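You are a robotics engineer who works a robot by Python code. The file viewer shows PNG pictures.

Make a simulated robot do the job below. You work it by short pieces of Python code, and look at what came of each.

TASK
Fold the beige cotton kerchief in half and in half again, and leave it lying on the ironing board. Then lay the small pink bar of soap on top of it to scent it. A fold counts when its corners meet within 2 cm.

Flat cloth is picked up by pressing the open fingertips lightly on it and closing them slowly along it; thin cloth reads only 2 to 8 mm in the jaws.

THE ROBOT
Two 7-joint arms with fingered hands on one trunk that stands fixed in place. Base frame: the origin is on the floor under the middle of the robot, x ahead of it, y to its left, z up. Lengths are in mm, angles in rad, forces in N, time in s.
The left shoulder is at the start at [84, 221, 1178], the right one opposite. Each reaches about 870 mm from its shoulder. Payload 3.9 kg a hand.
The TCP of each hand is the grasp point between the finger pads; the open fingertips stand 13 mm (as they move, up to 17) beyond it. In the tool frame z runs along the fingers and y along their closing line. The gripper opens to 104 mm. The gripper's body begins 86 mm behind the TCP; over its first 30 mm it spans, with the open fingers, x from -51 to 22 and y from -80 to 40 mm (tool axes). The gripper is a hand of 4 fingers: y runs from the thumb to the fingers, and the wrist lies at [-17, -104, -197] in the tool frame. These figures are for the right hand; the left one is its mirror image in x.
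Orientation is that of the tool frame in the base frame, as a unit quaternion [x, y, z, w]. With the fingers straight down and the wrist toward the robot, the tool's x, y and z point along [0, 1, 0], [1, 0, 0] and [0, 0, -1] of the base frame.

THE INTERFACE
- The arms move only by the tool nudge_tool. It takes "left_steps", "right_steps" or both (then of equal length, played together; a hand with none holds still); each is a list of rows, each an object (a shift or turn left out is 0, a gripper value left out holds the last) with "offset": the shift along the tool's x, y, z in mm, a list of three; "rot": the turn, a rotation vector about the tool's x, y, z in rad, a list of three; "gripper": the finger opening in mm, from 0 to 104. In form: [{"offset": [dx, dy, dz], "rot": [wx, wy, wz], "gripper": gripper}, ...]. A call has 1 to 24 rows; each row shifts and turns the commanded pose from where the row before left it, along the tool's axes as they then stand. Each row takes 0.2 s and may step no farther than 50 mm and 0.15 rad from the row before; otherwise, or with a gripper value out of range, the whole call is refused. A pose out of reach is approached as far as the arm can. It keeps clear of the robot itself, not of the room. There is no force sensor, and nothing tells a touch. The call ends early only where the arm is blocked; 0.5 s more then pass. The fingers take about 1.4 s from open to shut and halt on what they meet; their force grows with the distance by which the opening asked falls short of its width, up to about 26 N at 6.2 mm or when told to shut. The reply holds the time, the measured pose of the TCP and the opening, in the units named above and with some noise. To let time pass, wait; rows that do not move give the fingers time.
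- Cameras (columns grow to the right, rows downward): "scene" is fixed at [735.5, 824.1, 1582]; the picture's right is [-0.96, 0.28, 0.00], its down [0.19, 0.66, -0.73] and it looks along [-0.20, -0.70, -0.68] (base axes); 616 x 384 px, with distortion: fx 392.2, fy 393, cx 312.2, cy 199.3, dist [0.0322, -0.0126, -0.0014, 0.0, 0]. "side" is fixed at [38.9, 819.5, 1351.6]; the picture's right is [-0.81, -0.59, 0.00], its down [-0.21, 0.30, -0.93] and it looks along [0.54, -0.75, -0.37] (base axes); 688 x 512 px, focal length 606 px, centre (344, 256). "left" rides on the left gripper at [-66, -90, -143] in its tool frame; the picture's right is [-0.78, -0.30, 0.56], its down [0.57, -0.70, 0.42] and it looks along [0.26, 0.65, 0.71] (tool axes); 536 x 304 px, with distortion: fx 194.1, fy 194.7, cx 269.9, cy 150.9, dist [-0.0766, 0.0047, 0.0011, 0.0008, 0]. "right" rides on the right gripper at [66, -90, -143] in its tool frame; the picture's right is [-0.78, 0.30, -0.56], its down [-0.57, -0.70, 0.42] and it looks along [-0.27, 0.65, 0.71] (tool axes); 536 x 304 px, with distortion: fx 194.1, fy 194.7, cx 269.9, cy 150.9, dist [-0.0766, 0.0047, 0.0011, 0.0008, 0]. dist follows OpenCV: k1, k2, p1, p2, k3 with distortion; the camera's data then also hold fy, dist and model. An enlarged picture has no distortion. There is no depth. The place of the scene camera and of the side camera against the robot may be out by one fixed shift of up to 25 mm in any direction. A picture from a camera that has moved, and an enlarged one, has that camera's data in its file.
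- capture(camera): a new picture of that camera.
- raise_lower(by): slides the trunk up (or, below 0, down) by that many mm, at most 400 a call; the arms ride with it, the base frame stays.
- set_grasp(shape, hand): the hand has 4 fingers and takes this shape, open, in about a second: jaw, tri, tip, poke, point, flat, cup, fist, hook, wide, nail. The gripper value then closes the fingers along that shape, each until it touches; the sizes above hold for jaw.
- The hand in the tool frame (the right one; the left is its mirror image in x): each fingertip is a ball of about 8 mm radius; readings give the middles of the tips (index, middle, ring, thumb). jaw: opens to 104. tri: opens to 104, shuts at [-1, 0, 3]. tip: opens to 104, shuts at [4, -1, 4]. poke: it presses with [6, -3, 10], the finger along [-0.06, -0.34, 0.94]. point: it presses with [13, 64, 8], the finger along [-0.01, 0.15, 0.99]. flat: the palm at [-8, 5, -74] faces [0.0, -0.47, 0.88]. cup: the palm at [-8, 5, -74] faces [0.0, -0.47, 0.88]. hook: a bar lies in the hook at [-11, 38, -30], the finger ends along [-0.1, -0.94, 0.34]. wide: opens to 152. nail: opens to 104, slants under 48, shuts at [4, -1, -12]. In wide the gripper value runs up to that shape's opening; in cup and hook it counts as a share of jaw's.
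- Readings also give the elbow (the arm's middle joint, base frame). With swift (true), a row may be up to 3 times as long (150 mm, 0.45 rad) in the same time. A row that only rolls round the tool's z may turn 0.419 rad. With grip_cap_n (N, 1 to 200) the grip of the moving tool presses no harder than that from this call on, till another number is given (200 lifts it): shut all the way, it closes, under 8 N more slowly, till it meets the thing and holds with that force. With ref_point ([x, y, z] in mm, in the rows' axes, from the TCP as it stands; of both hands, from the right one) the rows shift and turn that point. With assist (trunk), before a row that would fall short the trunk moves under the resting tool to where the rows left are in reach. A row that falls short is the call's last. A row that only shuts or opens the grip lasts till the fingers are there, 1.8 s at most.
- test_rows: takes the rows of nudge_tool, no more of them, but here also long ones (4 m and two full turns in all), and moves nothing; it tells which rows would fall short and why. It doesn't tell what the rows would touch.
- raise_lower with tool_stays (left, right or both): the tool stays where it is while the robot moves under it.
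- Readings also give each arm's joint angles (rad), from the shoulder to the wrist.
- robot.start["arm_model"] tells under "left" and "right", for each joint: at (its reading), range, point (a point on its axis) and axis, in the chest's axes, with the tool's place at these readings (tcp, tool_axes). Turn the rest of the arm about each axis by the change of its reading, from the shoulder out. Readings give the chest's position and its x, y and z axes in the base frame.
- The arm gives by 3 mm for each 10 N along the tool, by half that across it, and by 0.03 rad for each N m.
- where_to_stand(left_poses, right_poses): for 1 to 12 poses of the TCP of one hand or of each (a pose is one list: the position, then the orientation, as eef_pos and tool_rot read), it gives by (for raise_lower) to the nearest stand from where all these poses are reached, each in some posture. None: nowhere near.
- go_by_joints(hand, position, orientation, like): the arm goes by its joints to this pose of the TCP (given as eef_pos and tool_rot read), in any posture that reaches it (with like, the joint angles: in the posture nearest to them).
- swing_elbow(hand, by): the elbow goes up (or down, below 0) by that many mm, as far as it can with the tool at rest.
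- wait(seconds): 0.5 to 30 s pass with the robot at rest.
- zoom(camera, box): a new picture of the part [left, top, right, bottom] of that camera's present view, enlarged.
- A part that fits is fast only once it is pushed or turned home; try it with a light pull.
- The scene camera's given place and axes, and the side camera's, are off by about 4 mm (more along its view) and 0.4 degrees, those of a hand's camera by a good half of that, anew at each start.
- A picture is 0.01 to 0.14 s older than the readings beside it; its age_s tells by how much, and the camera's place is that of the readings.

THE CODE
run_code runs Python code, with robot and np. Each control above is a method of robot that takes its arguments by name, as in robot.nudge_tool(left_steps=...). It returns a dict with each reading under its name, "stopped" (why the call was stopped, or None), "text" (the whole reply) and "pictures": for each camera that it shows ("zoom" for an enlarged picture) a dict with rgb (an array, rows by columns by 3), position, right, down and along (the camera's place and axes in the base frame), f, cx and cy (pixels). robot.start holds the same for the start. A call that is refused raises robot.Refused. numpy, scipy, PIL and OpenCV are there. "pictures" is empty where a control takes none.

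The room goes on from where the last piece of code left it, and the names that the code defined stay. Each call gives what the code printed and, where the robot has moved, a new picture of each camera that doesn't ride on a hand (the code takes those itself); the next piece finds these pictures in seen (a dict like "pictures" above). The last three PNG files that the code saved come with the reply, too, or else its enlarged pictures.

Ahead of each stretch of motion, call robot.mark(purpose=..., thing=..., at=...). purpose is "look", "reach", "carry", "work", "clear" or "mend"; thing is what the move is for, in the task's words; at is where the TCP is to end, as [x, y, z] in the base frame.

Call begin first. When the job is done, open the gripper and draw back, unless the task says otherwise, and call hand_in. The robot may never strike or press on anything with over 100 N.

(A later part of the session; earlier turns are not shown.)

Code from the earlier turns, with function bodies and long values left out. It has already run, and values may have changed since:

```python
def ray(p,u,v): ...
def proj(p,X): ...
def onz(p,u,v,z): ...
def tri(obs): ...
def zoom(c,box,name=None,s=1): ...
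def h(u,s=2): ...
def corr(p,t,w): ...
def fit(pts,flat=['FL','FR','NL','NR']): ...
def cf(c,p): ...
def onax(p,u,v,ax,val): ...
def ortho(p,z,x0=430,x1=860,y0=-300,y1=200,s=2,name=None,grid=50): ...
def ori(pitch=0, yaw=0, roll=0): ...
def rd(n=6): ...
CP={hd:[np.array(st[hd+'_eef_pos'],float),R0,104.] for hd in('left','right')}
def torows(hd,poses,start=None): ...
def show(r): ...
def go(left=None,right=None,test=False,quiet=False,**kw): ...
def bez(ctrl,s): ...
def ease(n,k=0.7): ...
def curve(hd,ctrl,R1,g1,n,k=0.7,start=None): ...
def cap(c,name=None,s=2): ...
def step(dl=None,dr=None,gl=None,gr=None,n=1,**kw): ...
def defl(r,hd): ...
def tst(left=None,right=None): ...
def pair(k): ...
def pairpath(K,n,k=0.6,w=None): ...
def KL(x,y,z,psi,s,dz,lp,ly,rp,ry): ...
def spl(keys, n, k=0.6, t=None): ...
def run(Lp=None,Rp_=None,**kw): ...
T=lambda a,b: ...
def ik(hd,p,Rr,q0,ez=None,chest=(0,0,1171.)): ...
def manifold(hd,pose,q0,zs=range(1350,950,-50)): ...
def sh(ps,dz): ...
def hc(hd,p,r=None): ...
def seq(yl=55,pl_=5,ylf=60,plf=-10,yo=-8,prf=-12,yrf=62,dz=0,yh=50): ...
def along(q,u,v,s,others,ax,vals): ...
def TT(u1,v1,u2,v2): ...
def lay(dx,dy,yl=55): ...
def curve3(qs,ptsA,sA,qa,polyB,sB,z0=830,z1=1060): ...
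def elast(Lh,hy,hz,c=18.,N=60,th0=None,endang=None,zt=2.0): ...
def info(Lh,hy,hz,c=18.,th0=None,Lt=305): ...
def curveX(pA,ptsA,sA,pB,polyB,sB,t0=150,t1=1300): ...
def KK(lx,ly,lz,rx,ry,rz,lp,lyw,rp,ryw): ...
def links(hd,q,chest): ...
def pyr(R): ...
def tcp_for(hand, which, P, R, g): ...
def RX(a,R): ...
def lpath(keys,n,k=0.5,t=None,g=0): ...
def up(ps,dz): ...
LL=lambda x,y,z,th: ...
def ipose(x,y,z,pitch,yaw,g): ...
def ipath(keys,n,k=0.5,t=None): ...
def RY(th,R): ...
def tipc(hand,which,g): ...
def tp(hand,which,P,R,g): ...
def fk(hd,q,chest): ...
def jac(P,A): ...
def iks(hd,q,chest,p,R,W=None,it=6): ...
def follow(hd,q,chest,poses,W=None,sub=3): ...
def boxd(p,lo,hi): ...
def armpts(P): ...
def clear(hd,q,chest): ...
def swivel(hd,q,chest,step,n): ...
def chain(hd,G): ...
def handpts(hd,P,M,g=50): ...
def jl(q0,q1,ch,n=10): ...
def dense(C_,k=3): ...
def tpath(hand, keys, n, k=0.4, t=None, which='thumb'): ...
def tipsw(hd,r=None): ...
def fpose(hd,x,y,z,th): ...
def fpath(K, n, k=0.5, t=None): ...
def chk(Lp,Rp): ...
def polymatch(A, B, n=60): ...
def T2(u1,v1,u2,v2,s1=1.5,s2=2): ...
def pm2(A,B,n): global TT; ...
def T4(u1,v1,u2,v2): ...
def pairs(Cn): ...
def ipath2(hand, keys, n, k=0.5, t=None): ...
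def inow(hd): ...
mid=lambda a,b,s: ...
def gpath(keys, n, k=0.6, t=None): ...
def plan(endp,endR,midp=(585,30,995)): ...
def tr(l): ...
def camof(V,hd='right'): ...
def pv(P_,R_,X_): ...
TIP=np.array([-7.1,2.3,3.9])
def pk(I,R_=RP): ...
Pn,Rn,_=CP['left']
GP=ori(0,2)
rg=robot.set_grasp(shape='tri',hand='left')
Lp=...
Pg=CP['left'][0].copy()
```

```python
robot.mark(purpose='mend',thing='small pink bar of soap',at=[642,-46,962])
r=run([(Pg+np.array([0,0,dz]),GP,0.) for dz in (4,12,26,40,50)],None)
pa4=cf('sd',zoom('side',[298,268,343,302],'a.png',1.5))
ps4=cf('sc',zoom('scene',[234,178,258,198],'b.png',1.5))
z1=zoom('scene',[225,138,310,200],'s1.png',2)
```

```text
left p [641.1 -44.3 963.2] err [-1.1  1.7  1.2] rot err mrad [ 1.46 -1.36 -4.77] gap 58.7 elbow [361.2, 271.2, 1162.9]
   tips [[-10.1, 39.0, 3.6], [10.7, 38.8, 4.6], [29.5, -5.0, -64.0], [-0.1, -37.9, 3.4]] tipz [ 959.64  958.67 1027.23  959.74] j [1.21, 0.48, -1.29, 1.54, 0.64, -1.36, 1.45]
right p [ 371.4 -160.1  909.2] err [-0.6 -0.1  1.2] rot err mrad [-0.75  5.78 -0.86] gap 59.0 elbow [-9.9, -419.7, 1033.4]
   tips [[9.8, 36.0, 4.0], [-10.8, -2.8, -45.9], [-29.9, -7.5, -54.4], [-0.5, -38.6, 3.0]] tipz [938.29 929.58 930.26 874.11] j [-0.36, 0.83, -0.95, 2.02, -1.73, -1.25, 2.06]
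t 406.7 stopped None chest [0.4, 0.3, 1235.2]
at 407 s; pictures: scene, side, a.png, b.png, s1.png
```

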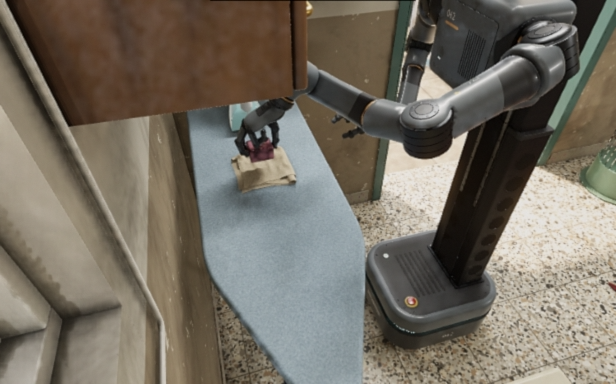

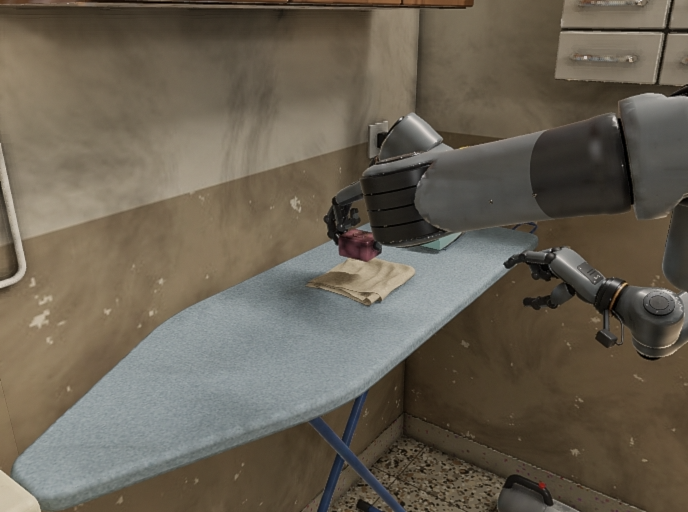

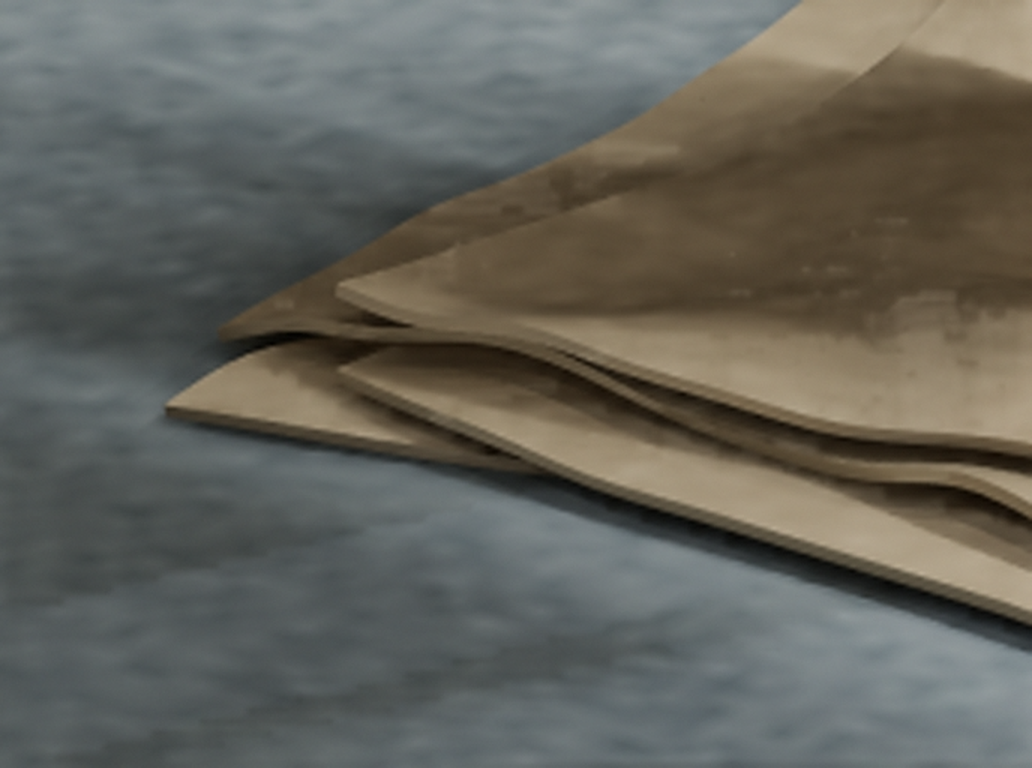

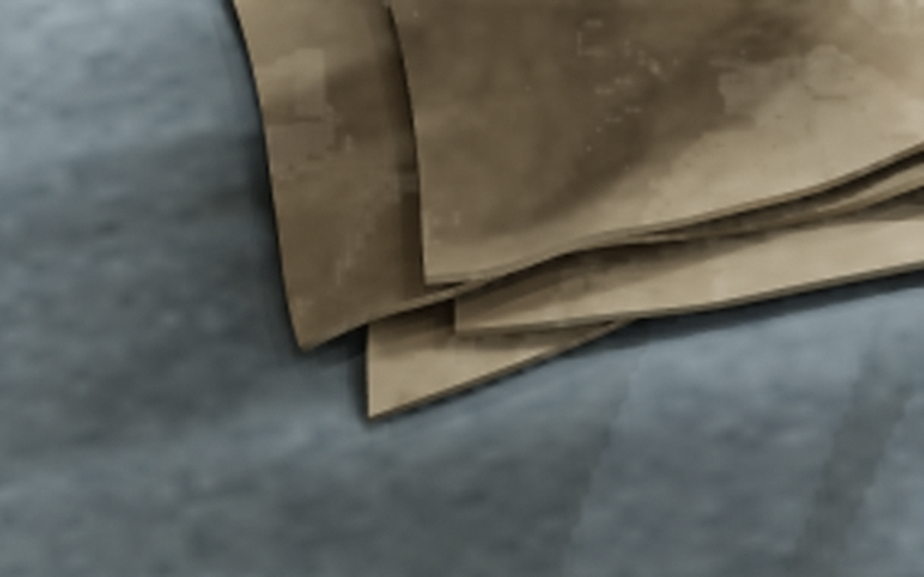

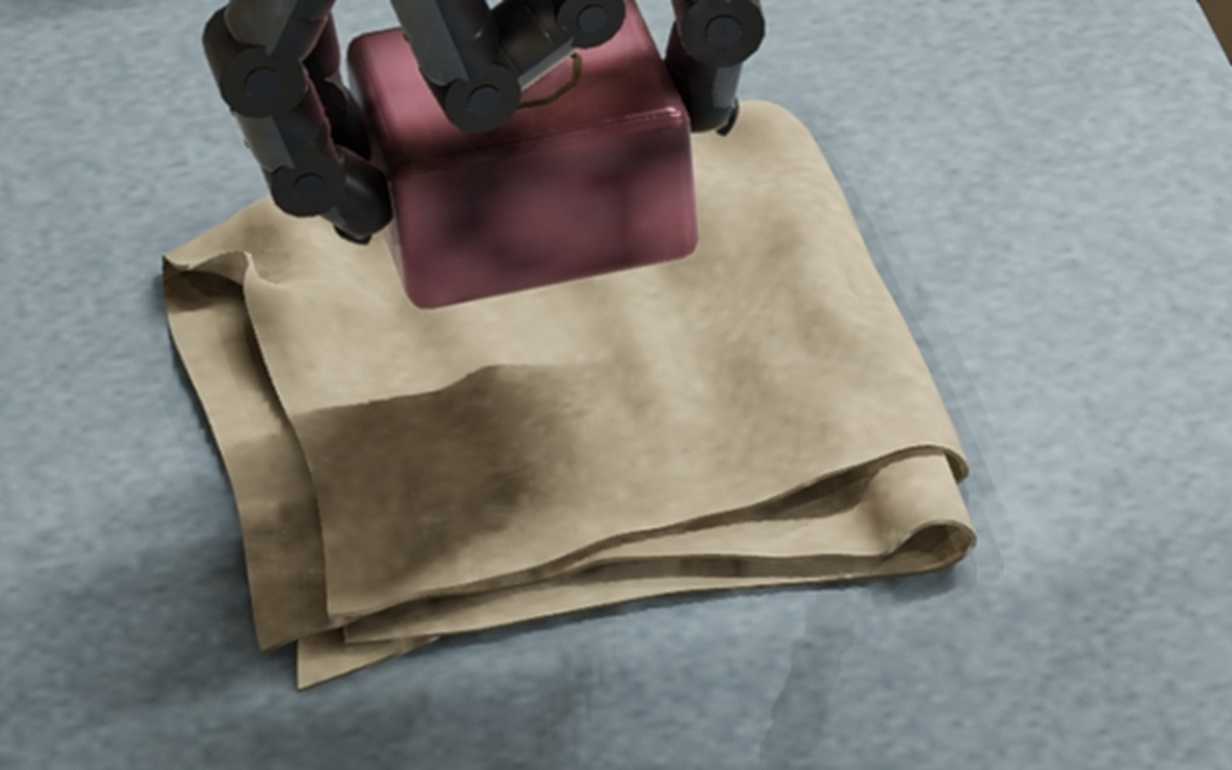

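```python
pa=cf('sd',zoom('side',[322,215,402,275],'a.png',1.5))
ps=cf('sc',zoom('scene',[238,128,286,168],'b.png',1.5))
```

```text
at 407 s; pictures: a.png, b.png
```

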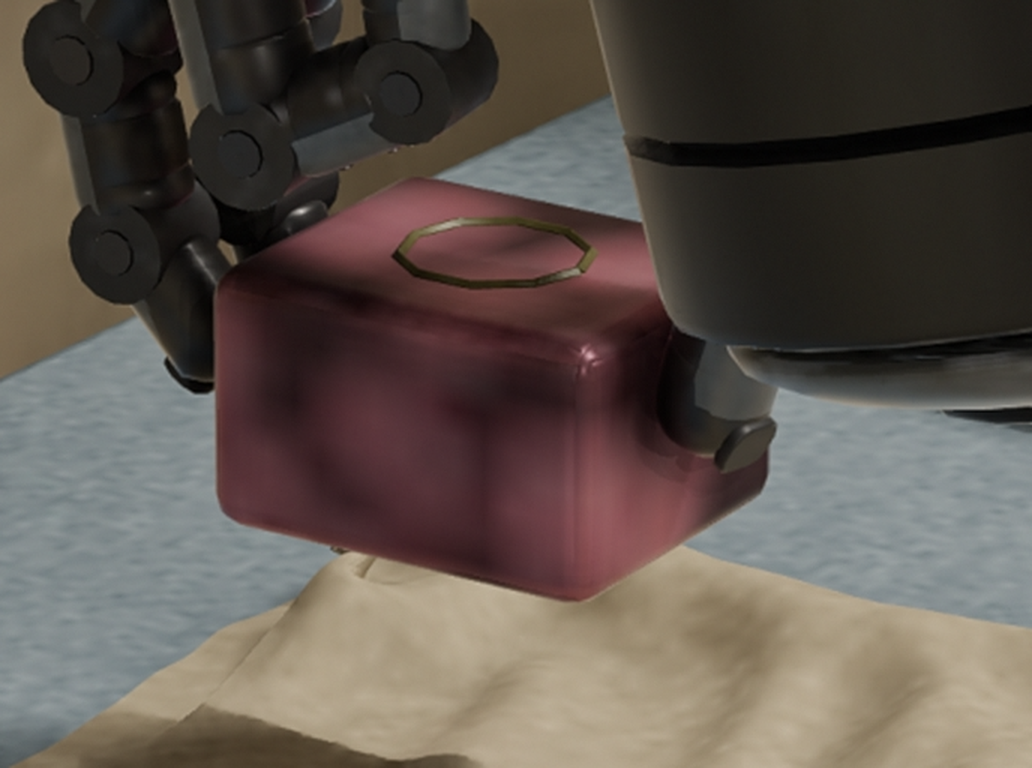

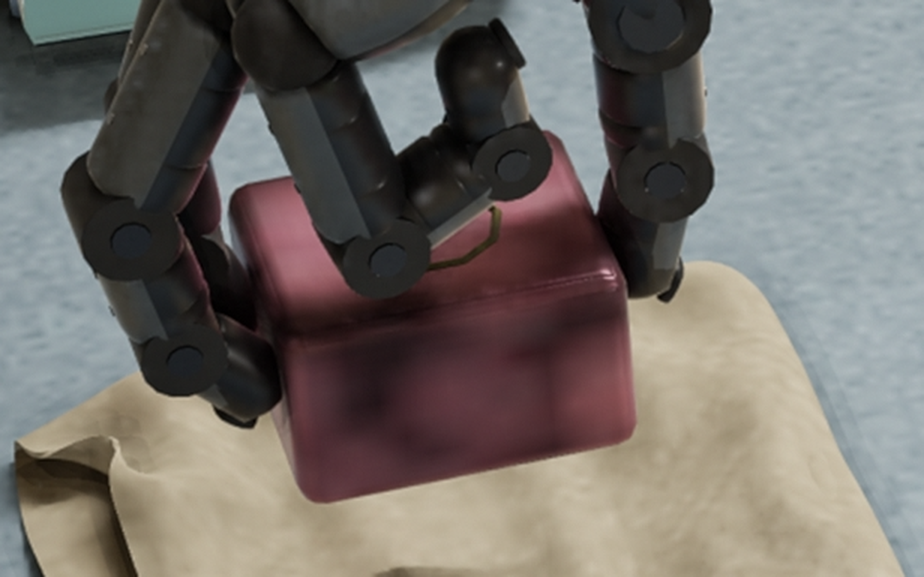

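```python
robot.mark(purpose='carry',thing='small pink bar of soap',at=[642,-46,912])
r=run([(Pg+np.array([0,0,dz]),GP,0.) for dz in (41,27,15,7,2.5,0)],None)
z1=zoom('scene',[225,138,310,200],'s1.png',2)
z2=zoom('side',[295,220,425,315],'s2.png',1.5)
```

```text
left p [641.2 -47.1 912.8] err [-1.  -1.1  0.8] rot err mrad [ 1.46 -1.36 -4.77] gap 58.7 elbow [356.9, 262.5, 1145.2]
   tips [[-10.1, 39.0, 3.6], [10.7, 38.8, 4.6], [29.8, -3.5, -64.2], [-0.1, -37.9, 3.4]] tipz [909.24 908.27 977.04 909.34] j [1.15, 0.44, -1.35, 1.47, 0.58, -1.27, 1.48]
right p [ 371.2 -160.   909.4] err [-0.8  0.   1.4] rot err mrad [-0.75  5.78 -0.86] gap 59.0 elbow [-9.9, -419.7, 1033.4]
   tips [[9.8, 36.0, 4.0], [-10.8, -2.8, -45.9], [-29.9, -7.5, -54.4], [-0.5, -38.6, 3.0]] tipz [938.49 929.78 930.46 874.31] j [-0.36, 0.83, -0.95, 2.02, -1.73, -1.25, 2.06]
t 408.2 stopped None chest [0.0, 0.3, 1235.6]
at 408 s; pictures: scene, side, s1.png, s2.png
```

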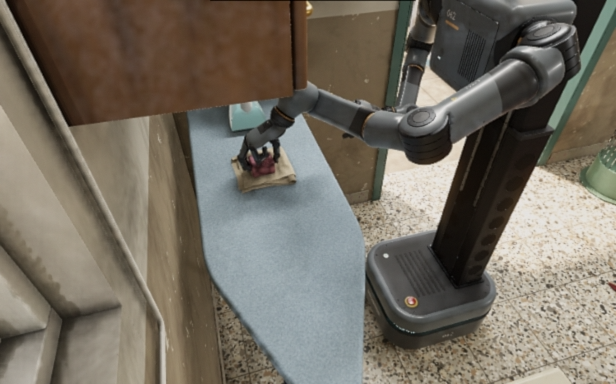

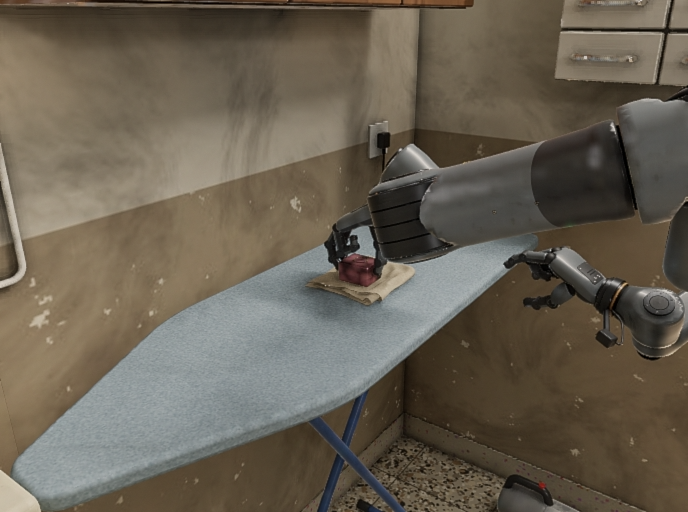

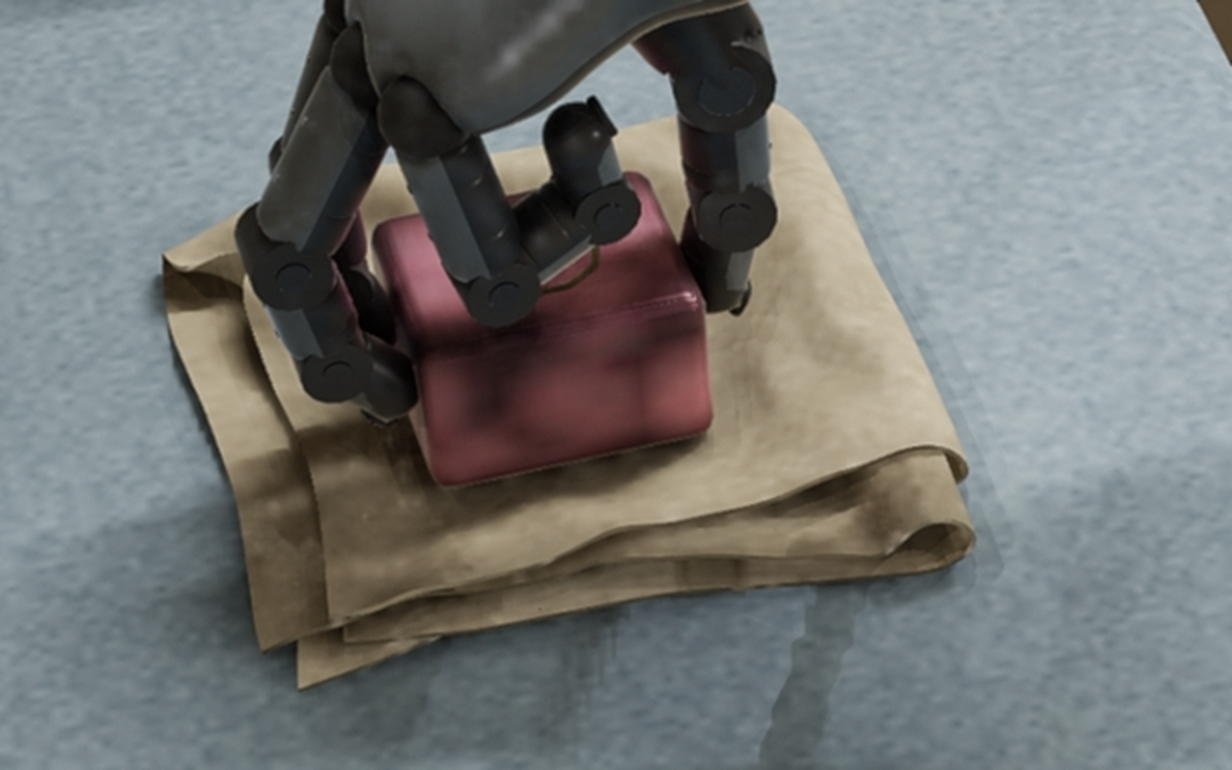

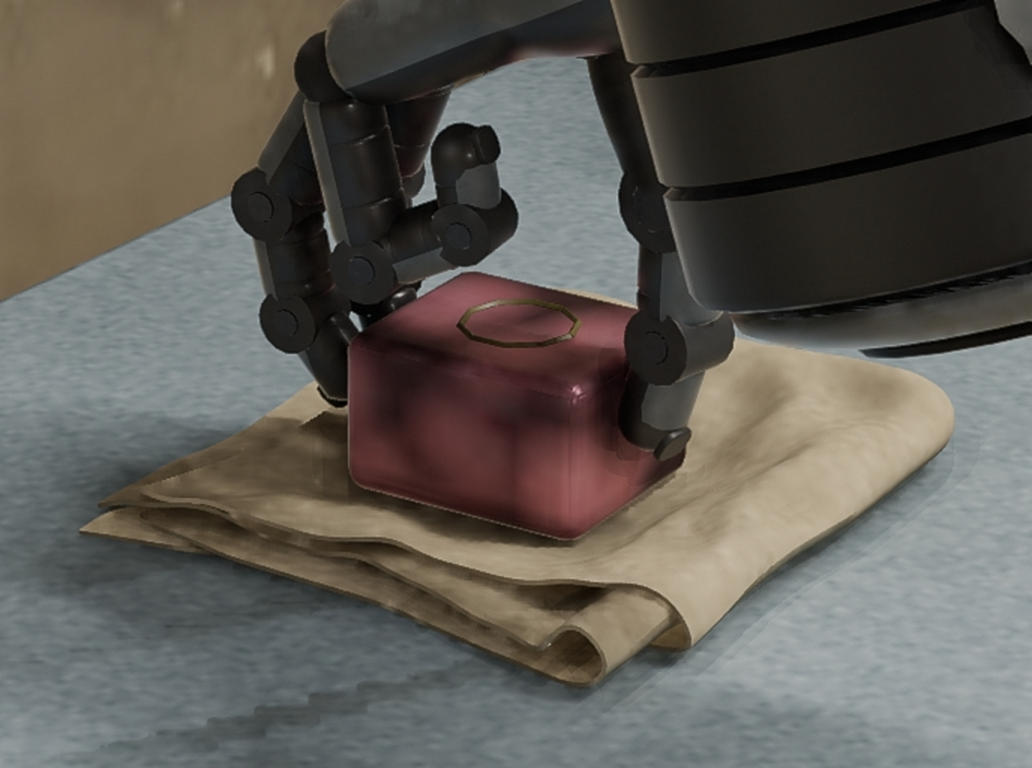

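```python
robot.mark(purpose='clear',thing='small pink bar of soap',at=[510,120,990])
P0=Pg.copy(); R0=GP
L1=[(P0+np.array([0,0,dz]),R0,86.0) for dz in (8,22,42)]
Lp=plan((510,120,990),ori(45,-12))
chk(Lp,None)
r=run([(Pg,GP,86.)],None)
assert tipsw('left')[0][0]-tipsw('left')[3][0]>92
r=run(Lp,None)
pa4=cf('sd',zoom('side',[298,268,343,302],'a.png',1.5))
ps4=cf('sc',zoom('scene',[234,178,258,198],'b.png',1.5))
z1=zoom('scene',[225,138,310,200],'s1.png',2)
```

```text
left {'cup': 483, 'cab': 186, 'brd': 188, 'cam': 182} lim 0.24 E [196.0, 480.0, 1168.0] [ 0.64  1.29 -1.44  2.26 -0.8  -1.11  2.06]
left p [641.2 -47.  912.7] err [-1.  -1.   0.7] rot err mrad [ 1.46 -1.36 -4.77] gap 84.4 elbow [356.9, 262.5, 1145.2]
   tips [[-11.5, 51.1, 3.7], [10.8, 51.0, 4.3], [29.8, -6.5, -53.4], [-0.6, -51.5, 3.1]] tipz [909.06 908.49 966.13 909.52] j [1.15, 0.44, -1.35, 1.47, 0.58, -1.27, 1.48]
right p [ 371.2 -160.   909.3] err [-0.8  0.   1.3] rot err mrad [-0.75  5.78 -0.86] gap 59.0 elbow [-9.9, -419.7, 1033.4]
   tips [[9.8, 36.0, 4.0], [-10.8, -2.8, -45.9], [-29.9, -7.5, -54.4], [-0.5, -38.6, 3.0]] tipz [938.39 929.68 930.36 874.21] j [-0.36, 0.83, -0.95, 2.02, -1.73, -1.25, 2.06]
t 409.7 stopped None chest [0.1, 0.3, 1235.6]
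left p [511.6 121.2 989.8] err [ 1.6  1.2 -0.2] rot err mrad [ 3.8   3.88 -0.04] gap 98.1 elbow [194.3, 480.9, 1170.4]
   tips [[-12.4, 54.3, 4.3], [10.9, 59.4, 4.6], [29.8, -6.5, -53.4], [0.3, -60.7, 0.4]] tipz [1025.46 1027.75 1021.79  946.87] j [0.64, 1.3, -1.44, 2.26, -0.8, -1.1, 2.07]
right p [ 371.4 -160.2  909.2] err [-0.6 -0.2  1.2] rot err mrad [-0.75  5.78 -0.86] gap 59.0 elbow [-9.9, -419.7, 1033.4]
   tips [[9.8, 36.0, 4.0], [-10.8, -2.8, -45.9], [-29.9, -7.5, -54.4], [-0.5, -38.6, 3.0]] tipz [938.29 929.58 930.26 874.11] j [-0.36, 0.83, -0.95, 2.01, -1.73, -1.25, 2.06]
t 412.7 stopped None chest [-0.3, -0.7, 1236.6]
at 413 s; pictures: scene, side, a.png, b.png, s1.png
```

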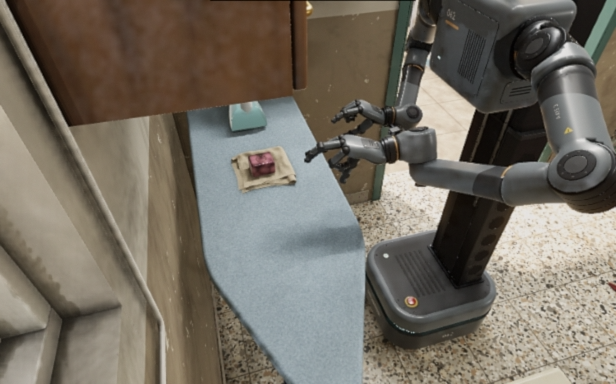

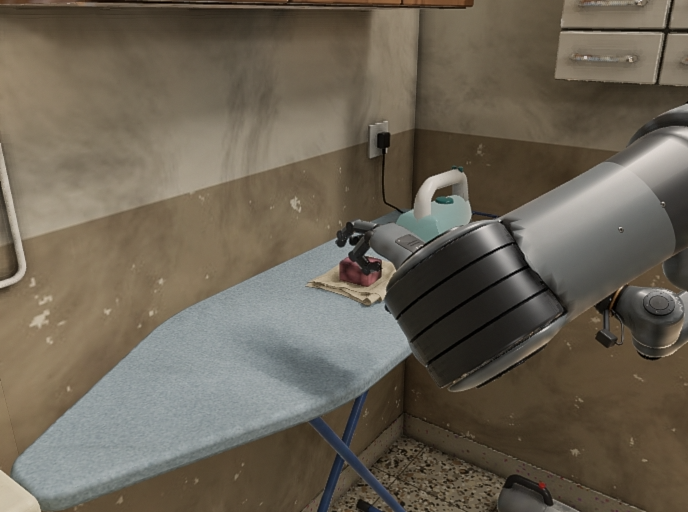

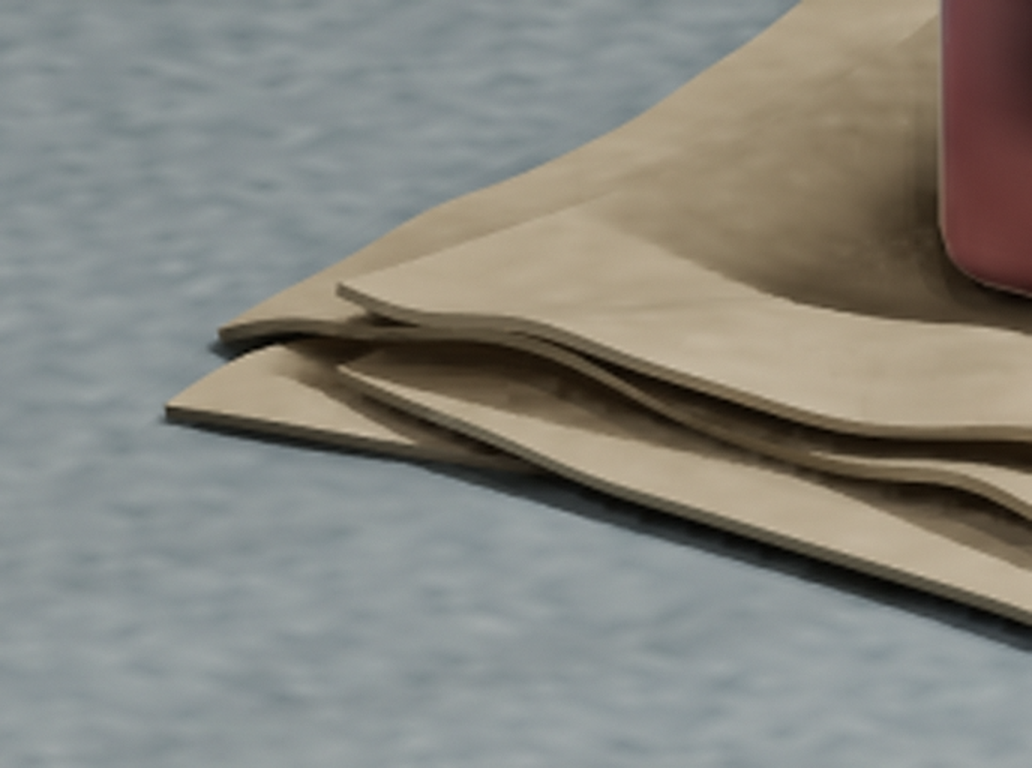

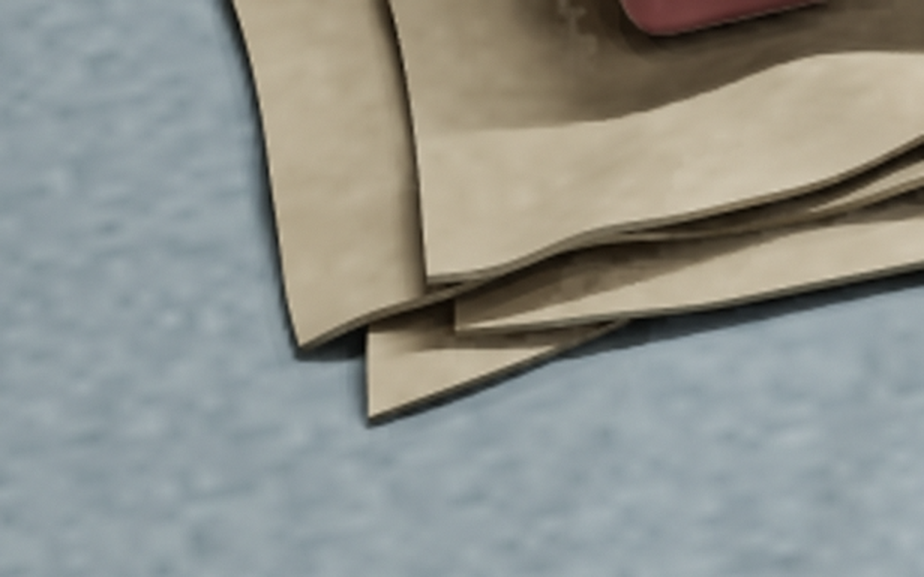

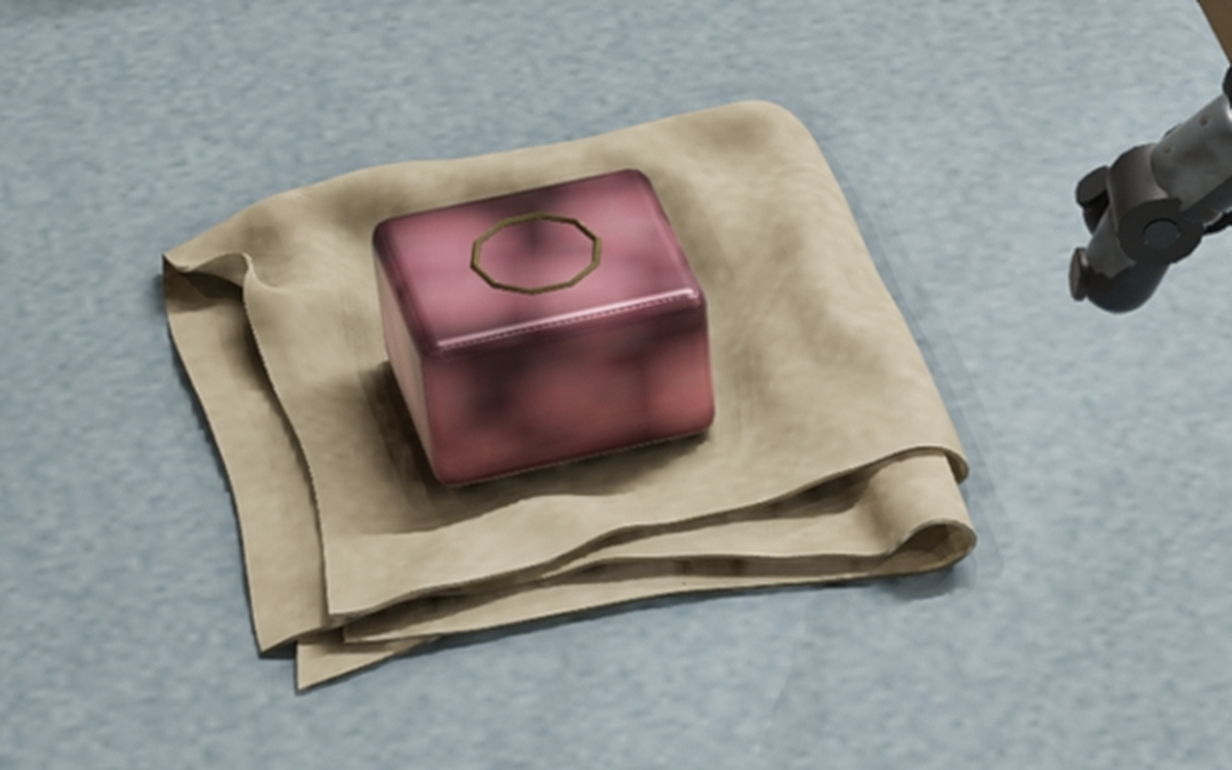

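```python
pairs({'Bf':T4(166,414,369,422),'Tf':T4(338,372,455,331),'Tn':T4(219,336,298,349),'Bn':T4(337,289,426,281)})
ps5=cf('sc',zoom('scene',[232,152,248,165],'c2.png',2))
print('upper fold end',onz(ps5,342/2,385/2,885).round(1))
zc=zoom('side',[520,0,688,125],'w.png',1.2)
```

```text
Bf [709.9  31.5 881.6] [0.5, 0.5]
Tf [698.4  23.2 885.4] [0.5, 0.5]
Tn [715.7  17.3 882. ] [0.5, 0.5]
Bn [700.5  20.4 891.2] [0.6, 0.6]
{'Bf-Tf': 14.7, 'Bf-Tn': 15.3, 'Bf-Bn': 17.4, 'Tf-Tn': 18.6, 'Tf-Bn': 6.8, 'Tn-Bn': 18.0}
upper fold end [ 716.6 -124.2  885. ]
at 413 s; pictures: c2.png, w.png
```

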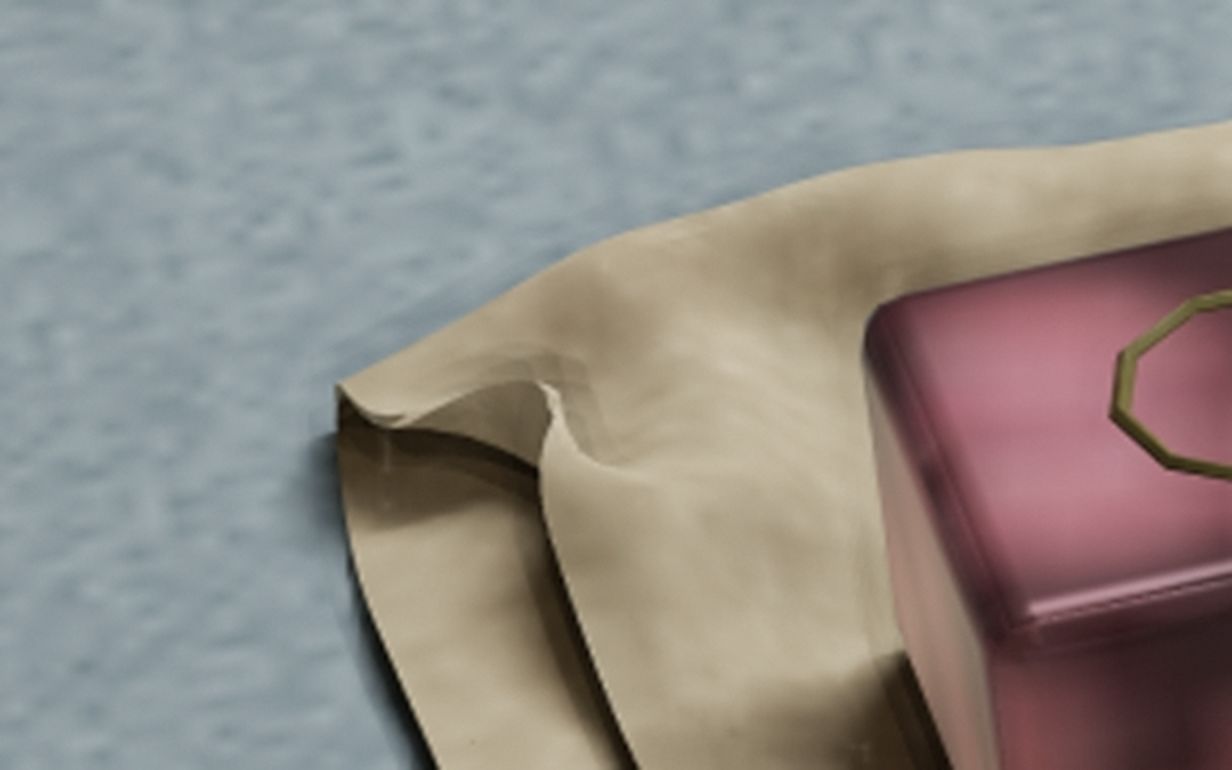

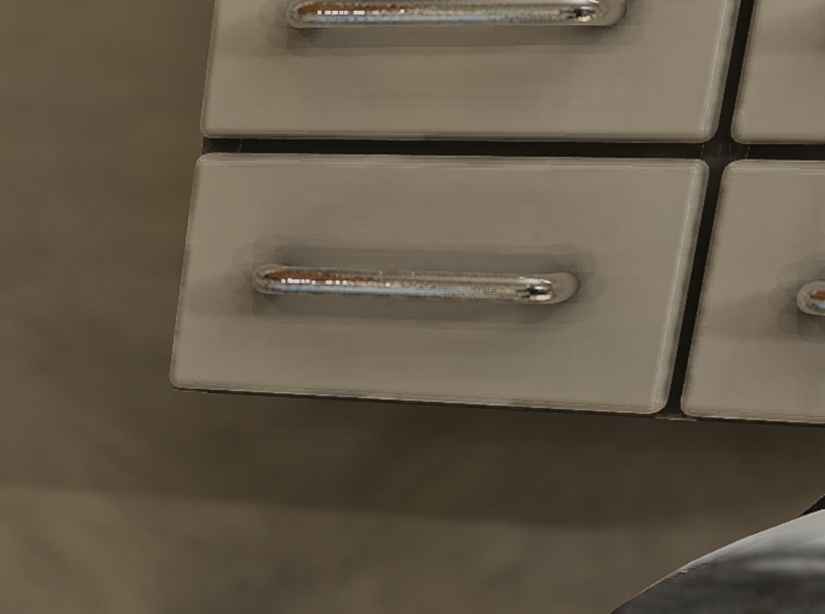

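Request:
hand_in()

```text
Handed in.
```

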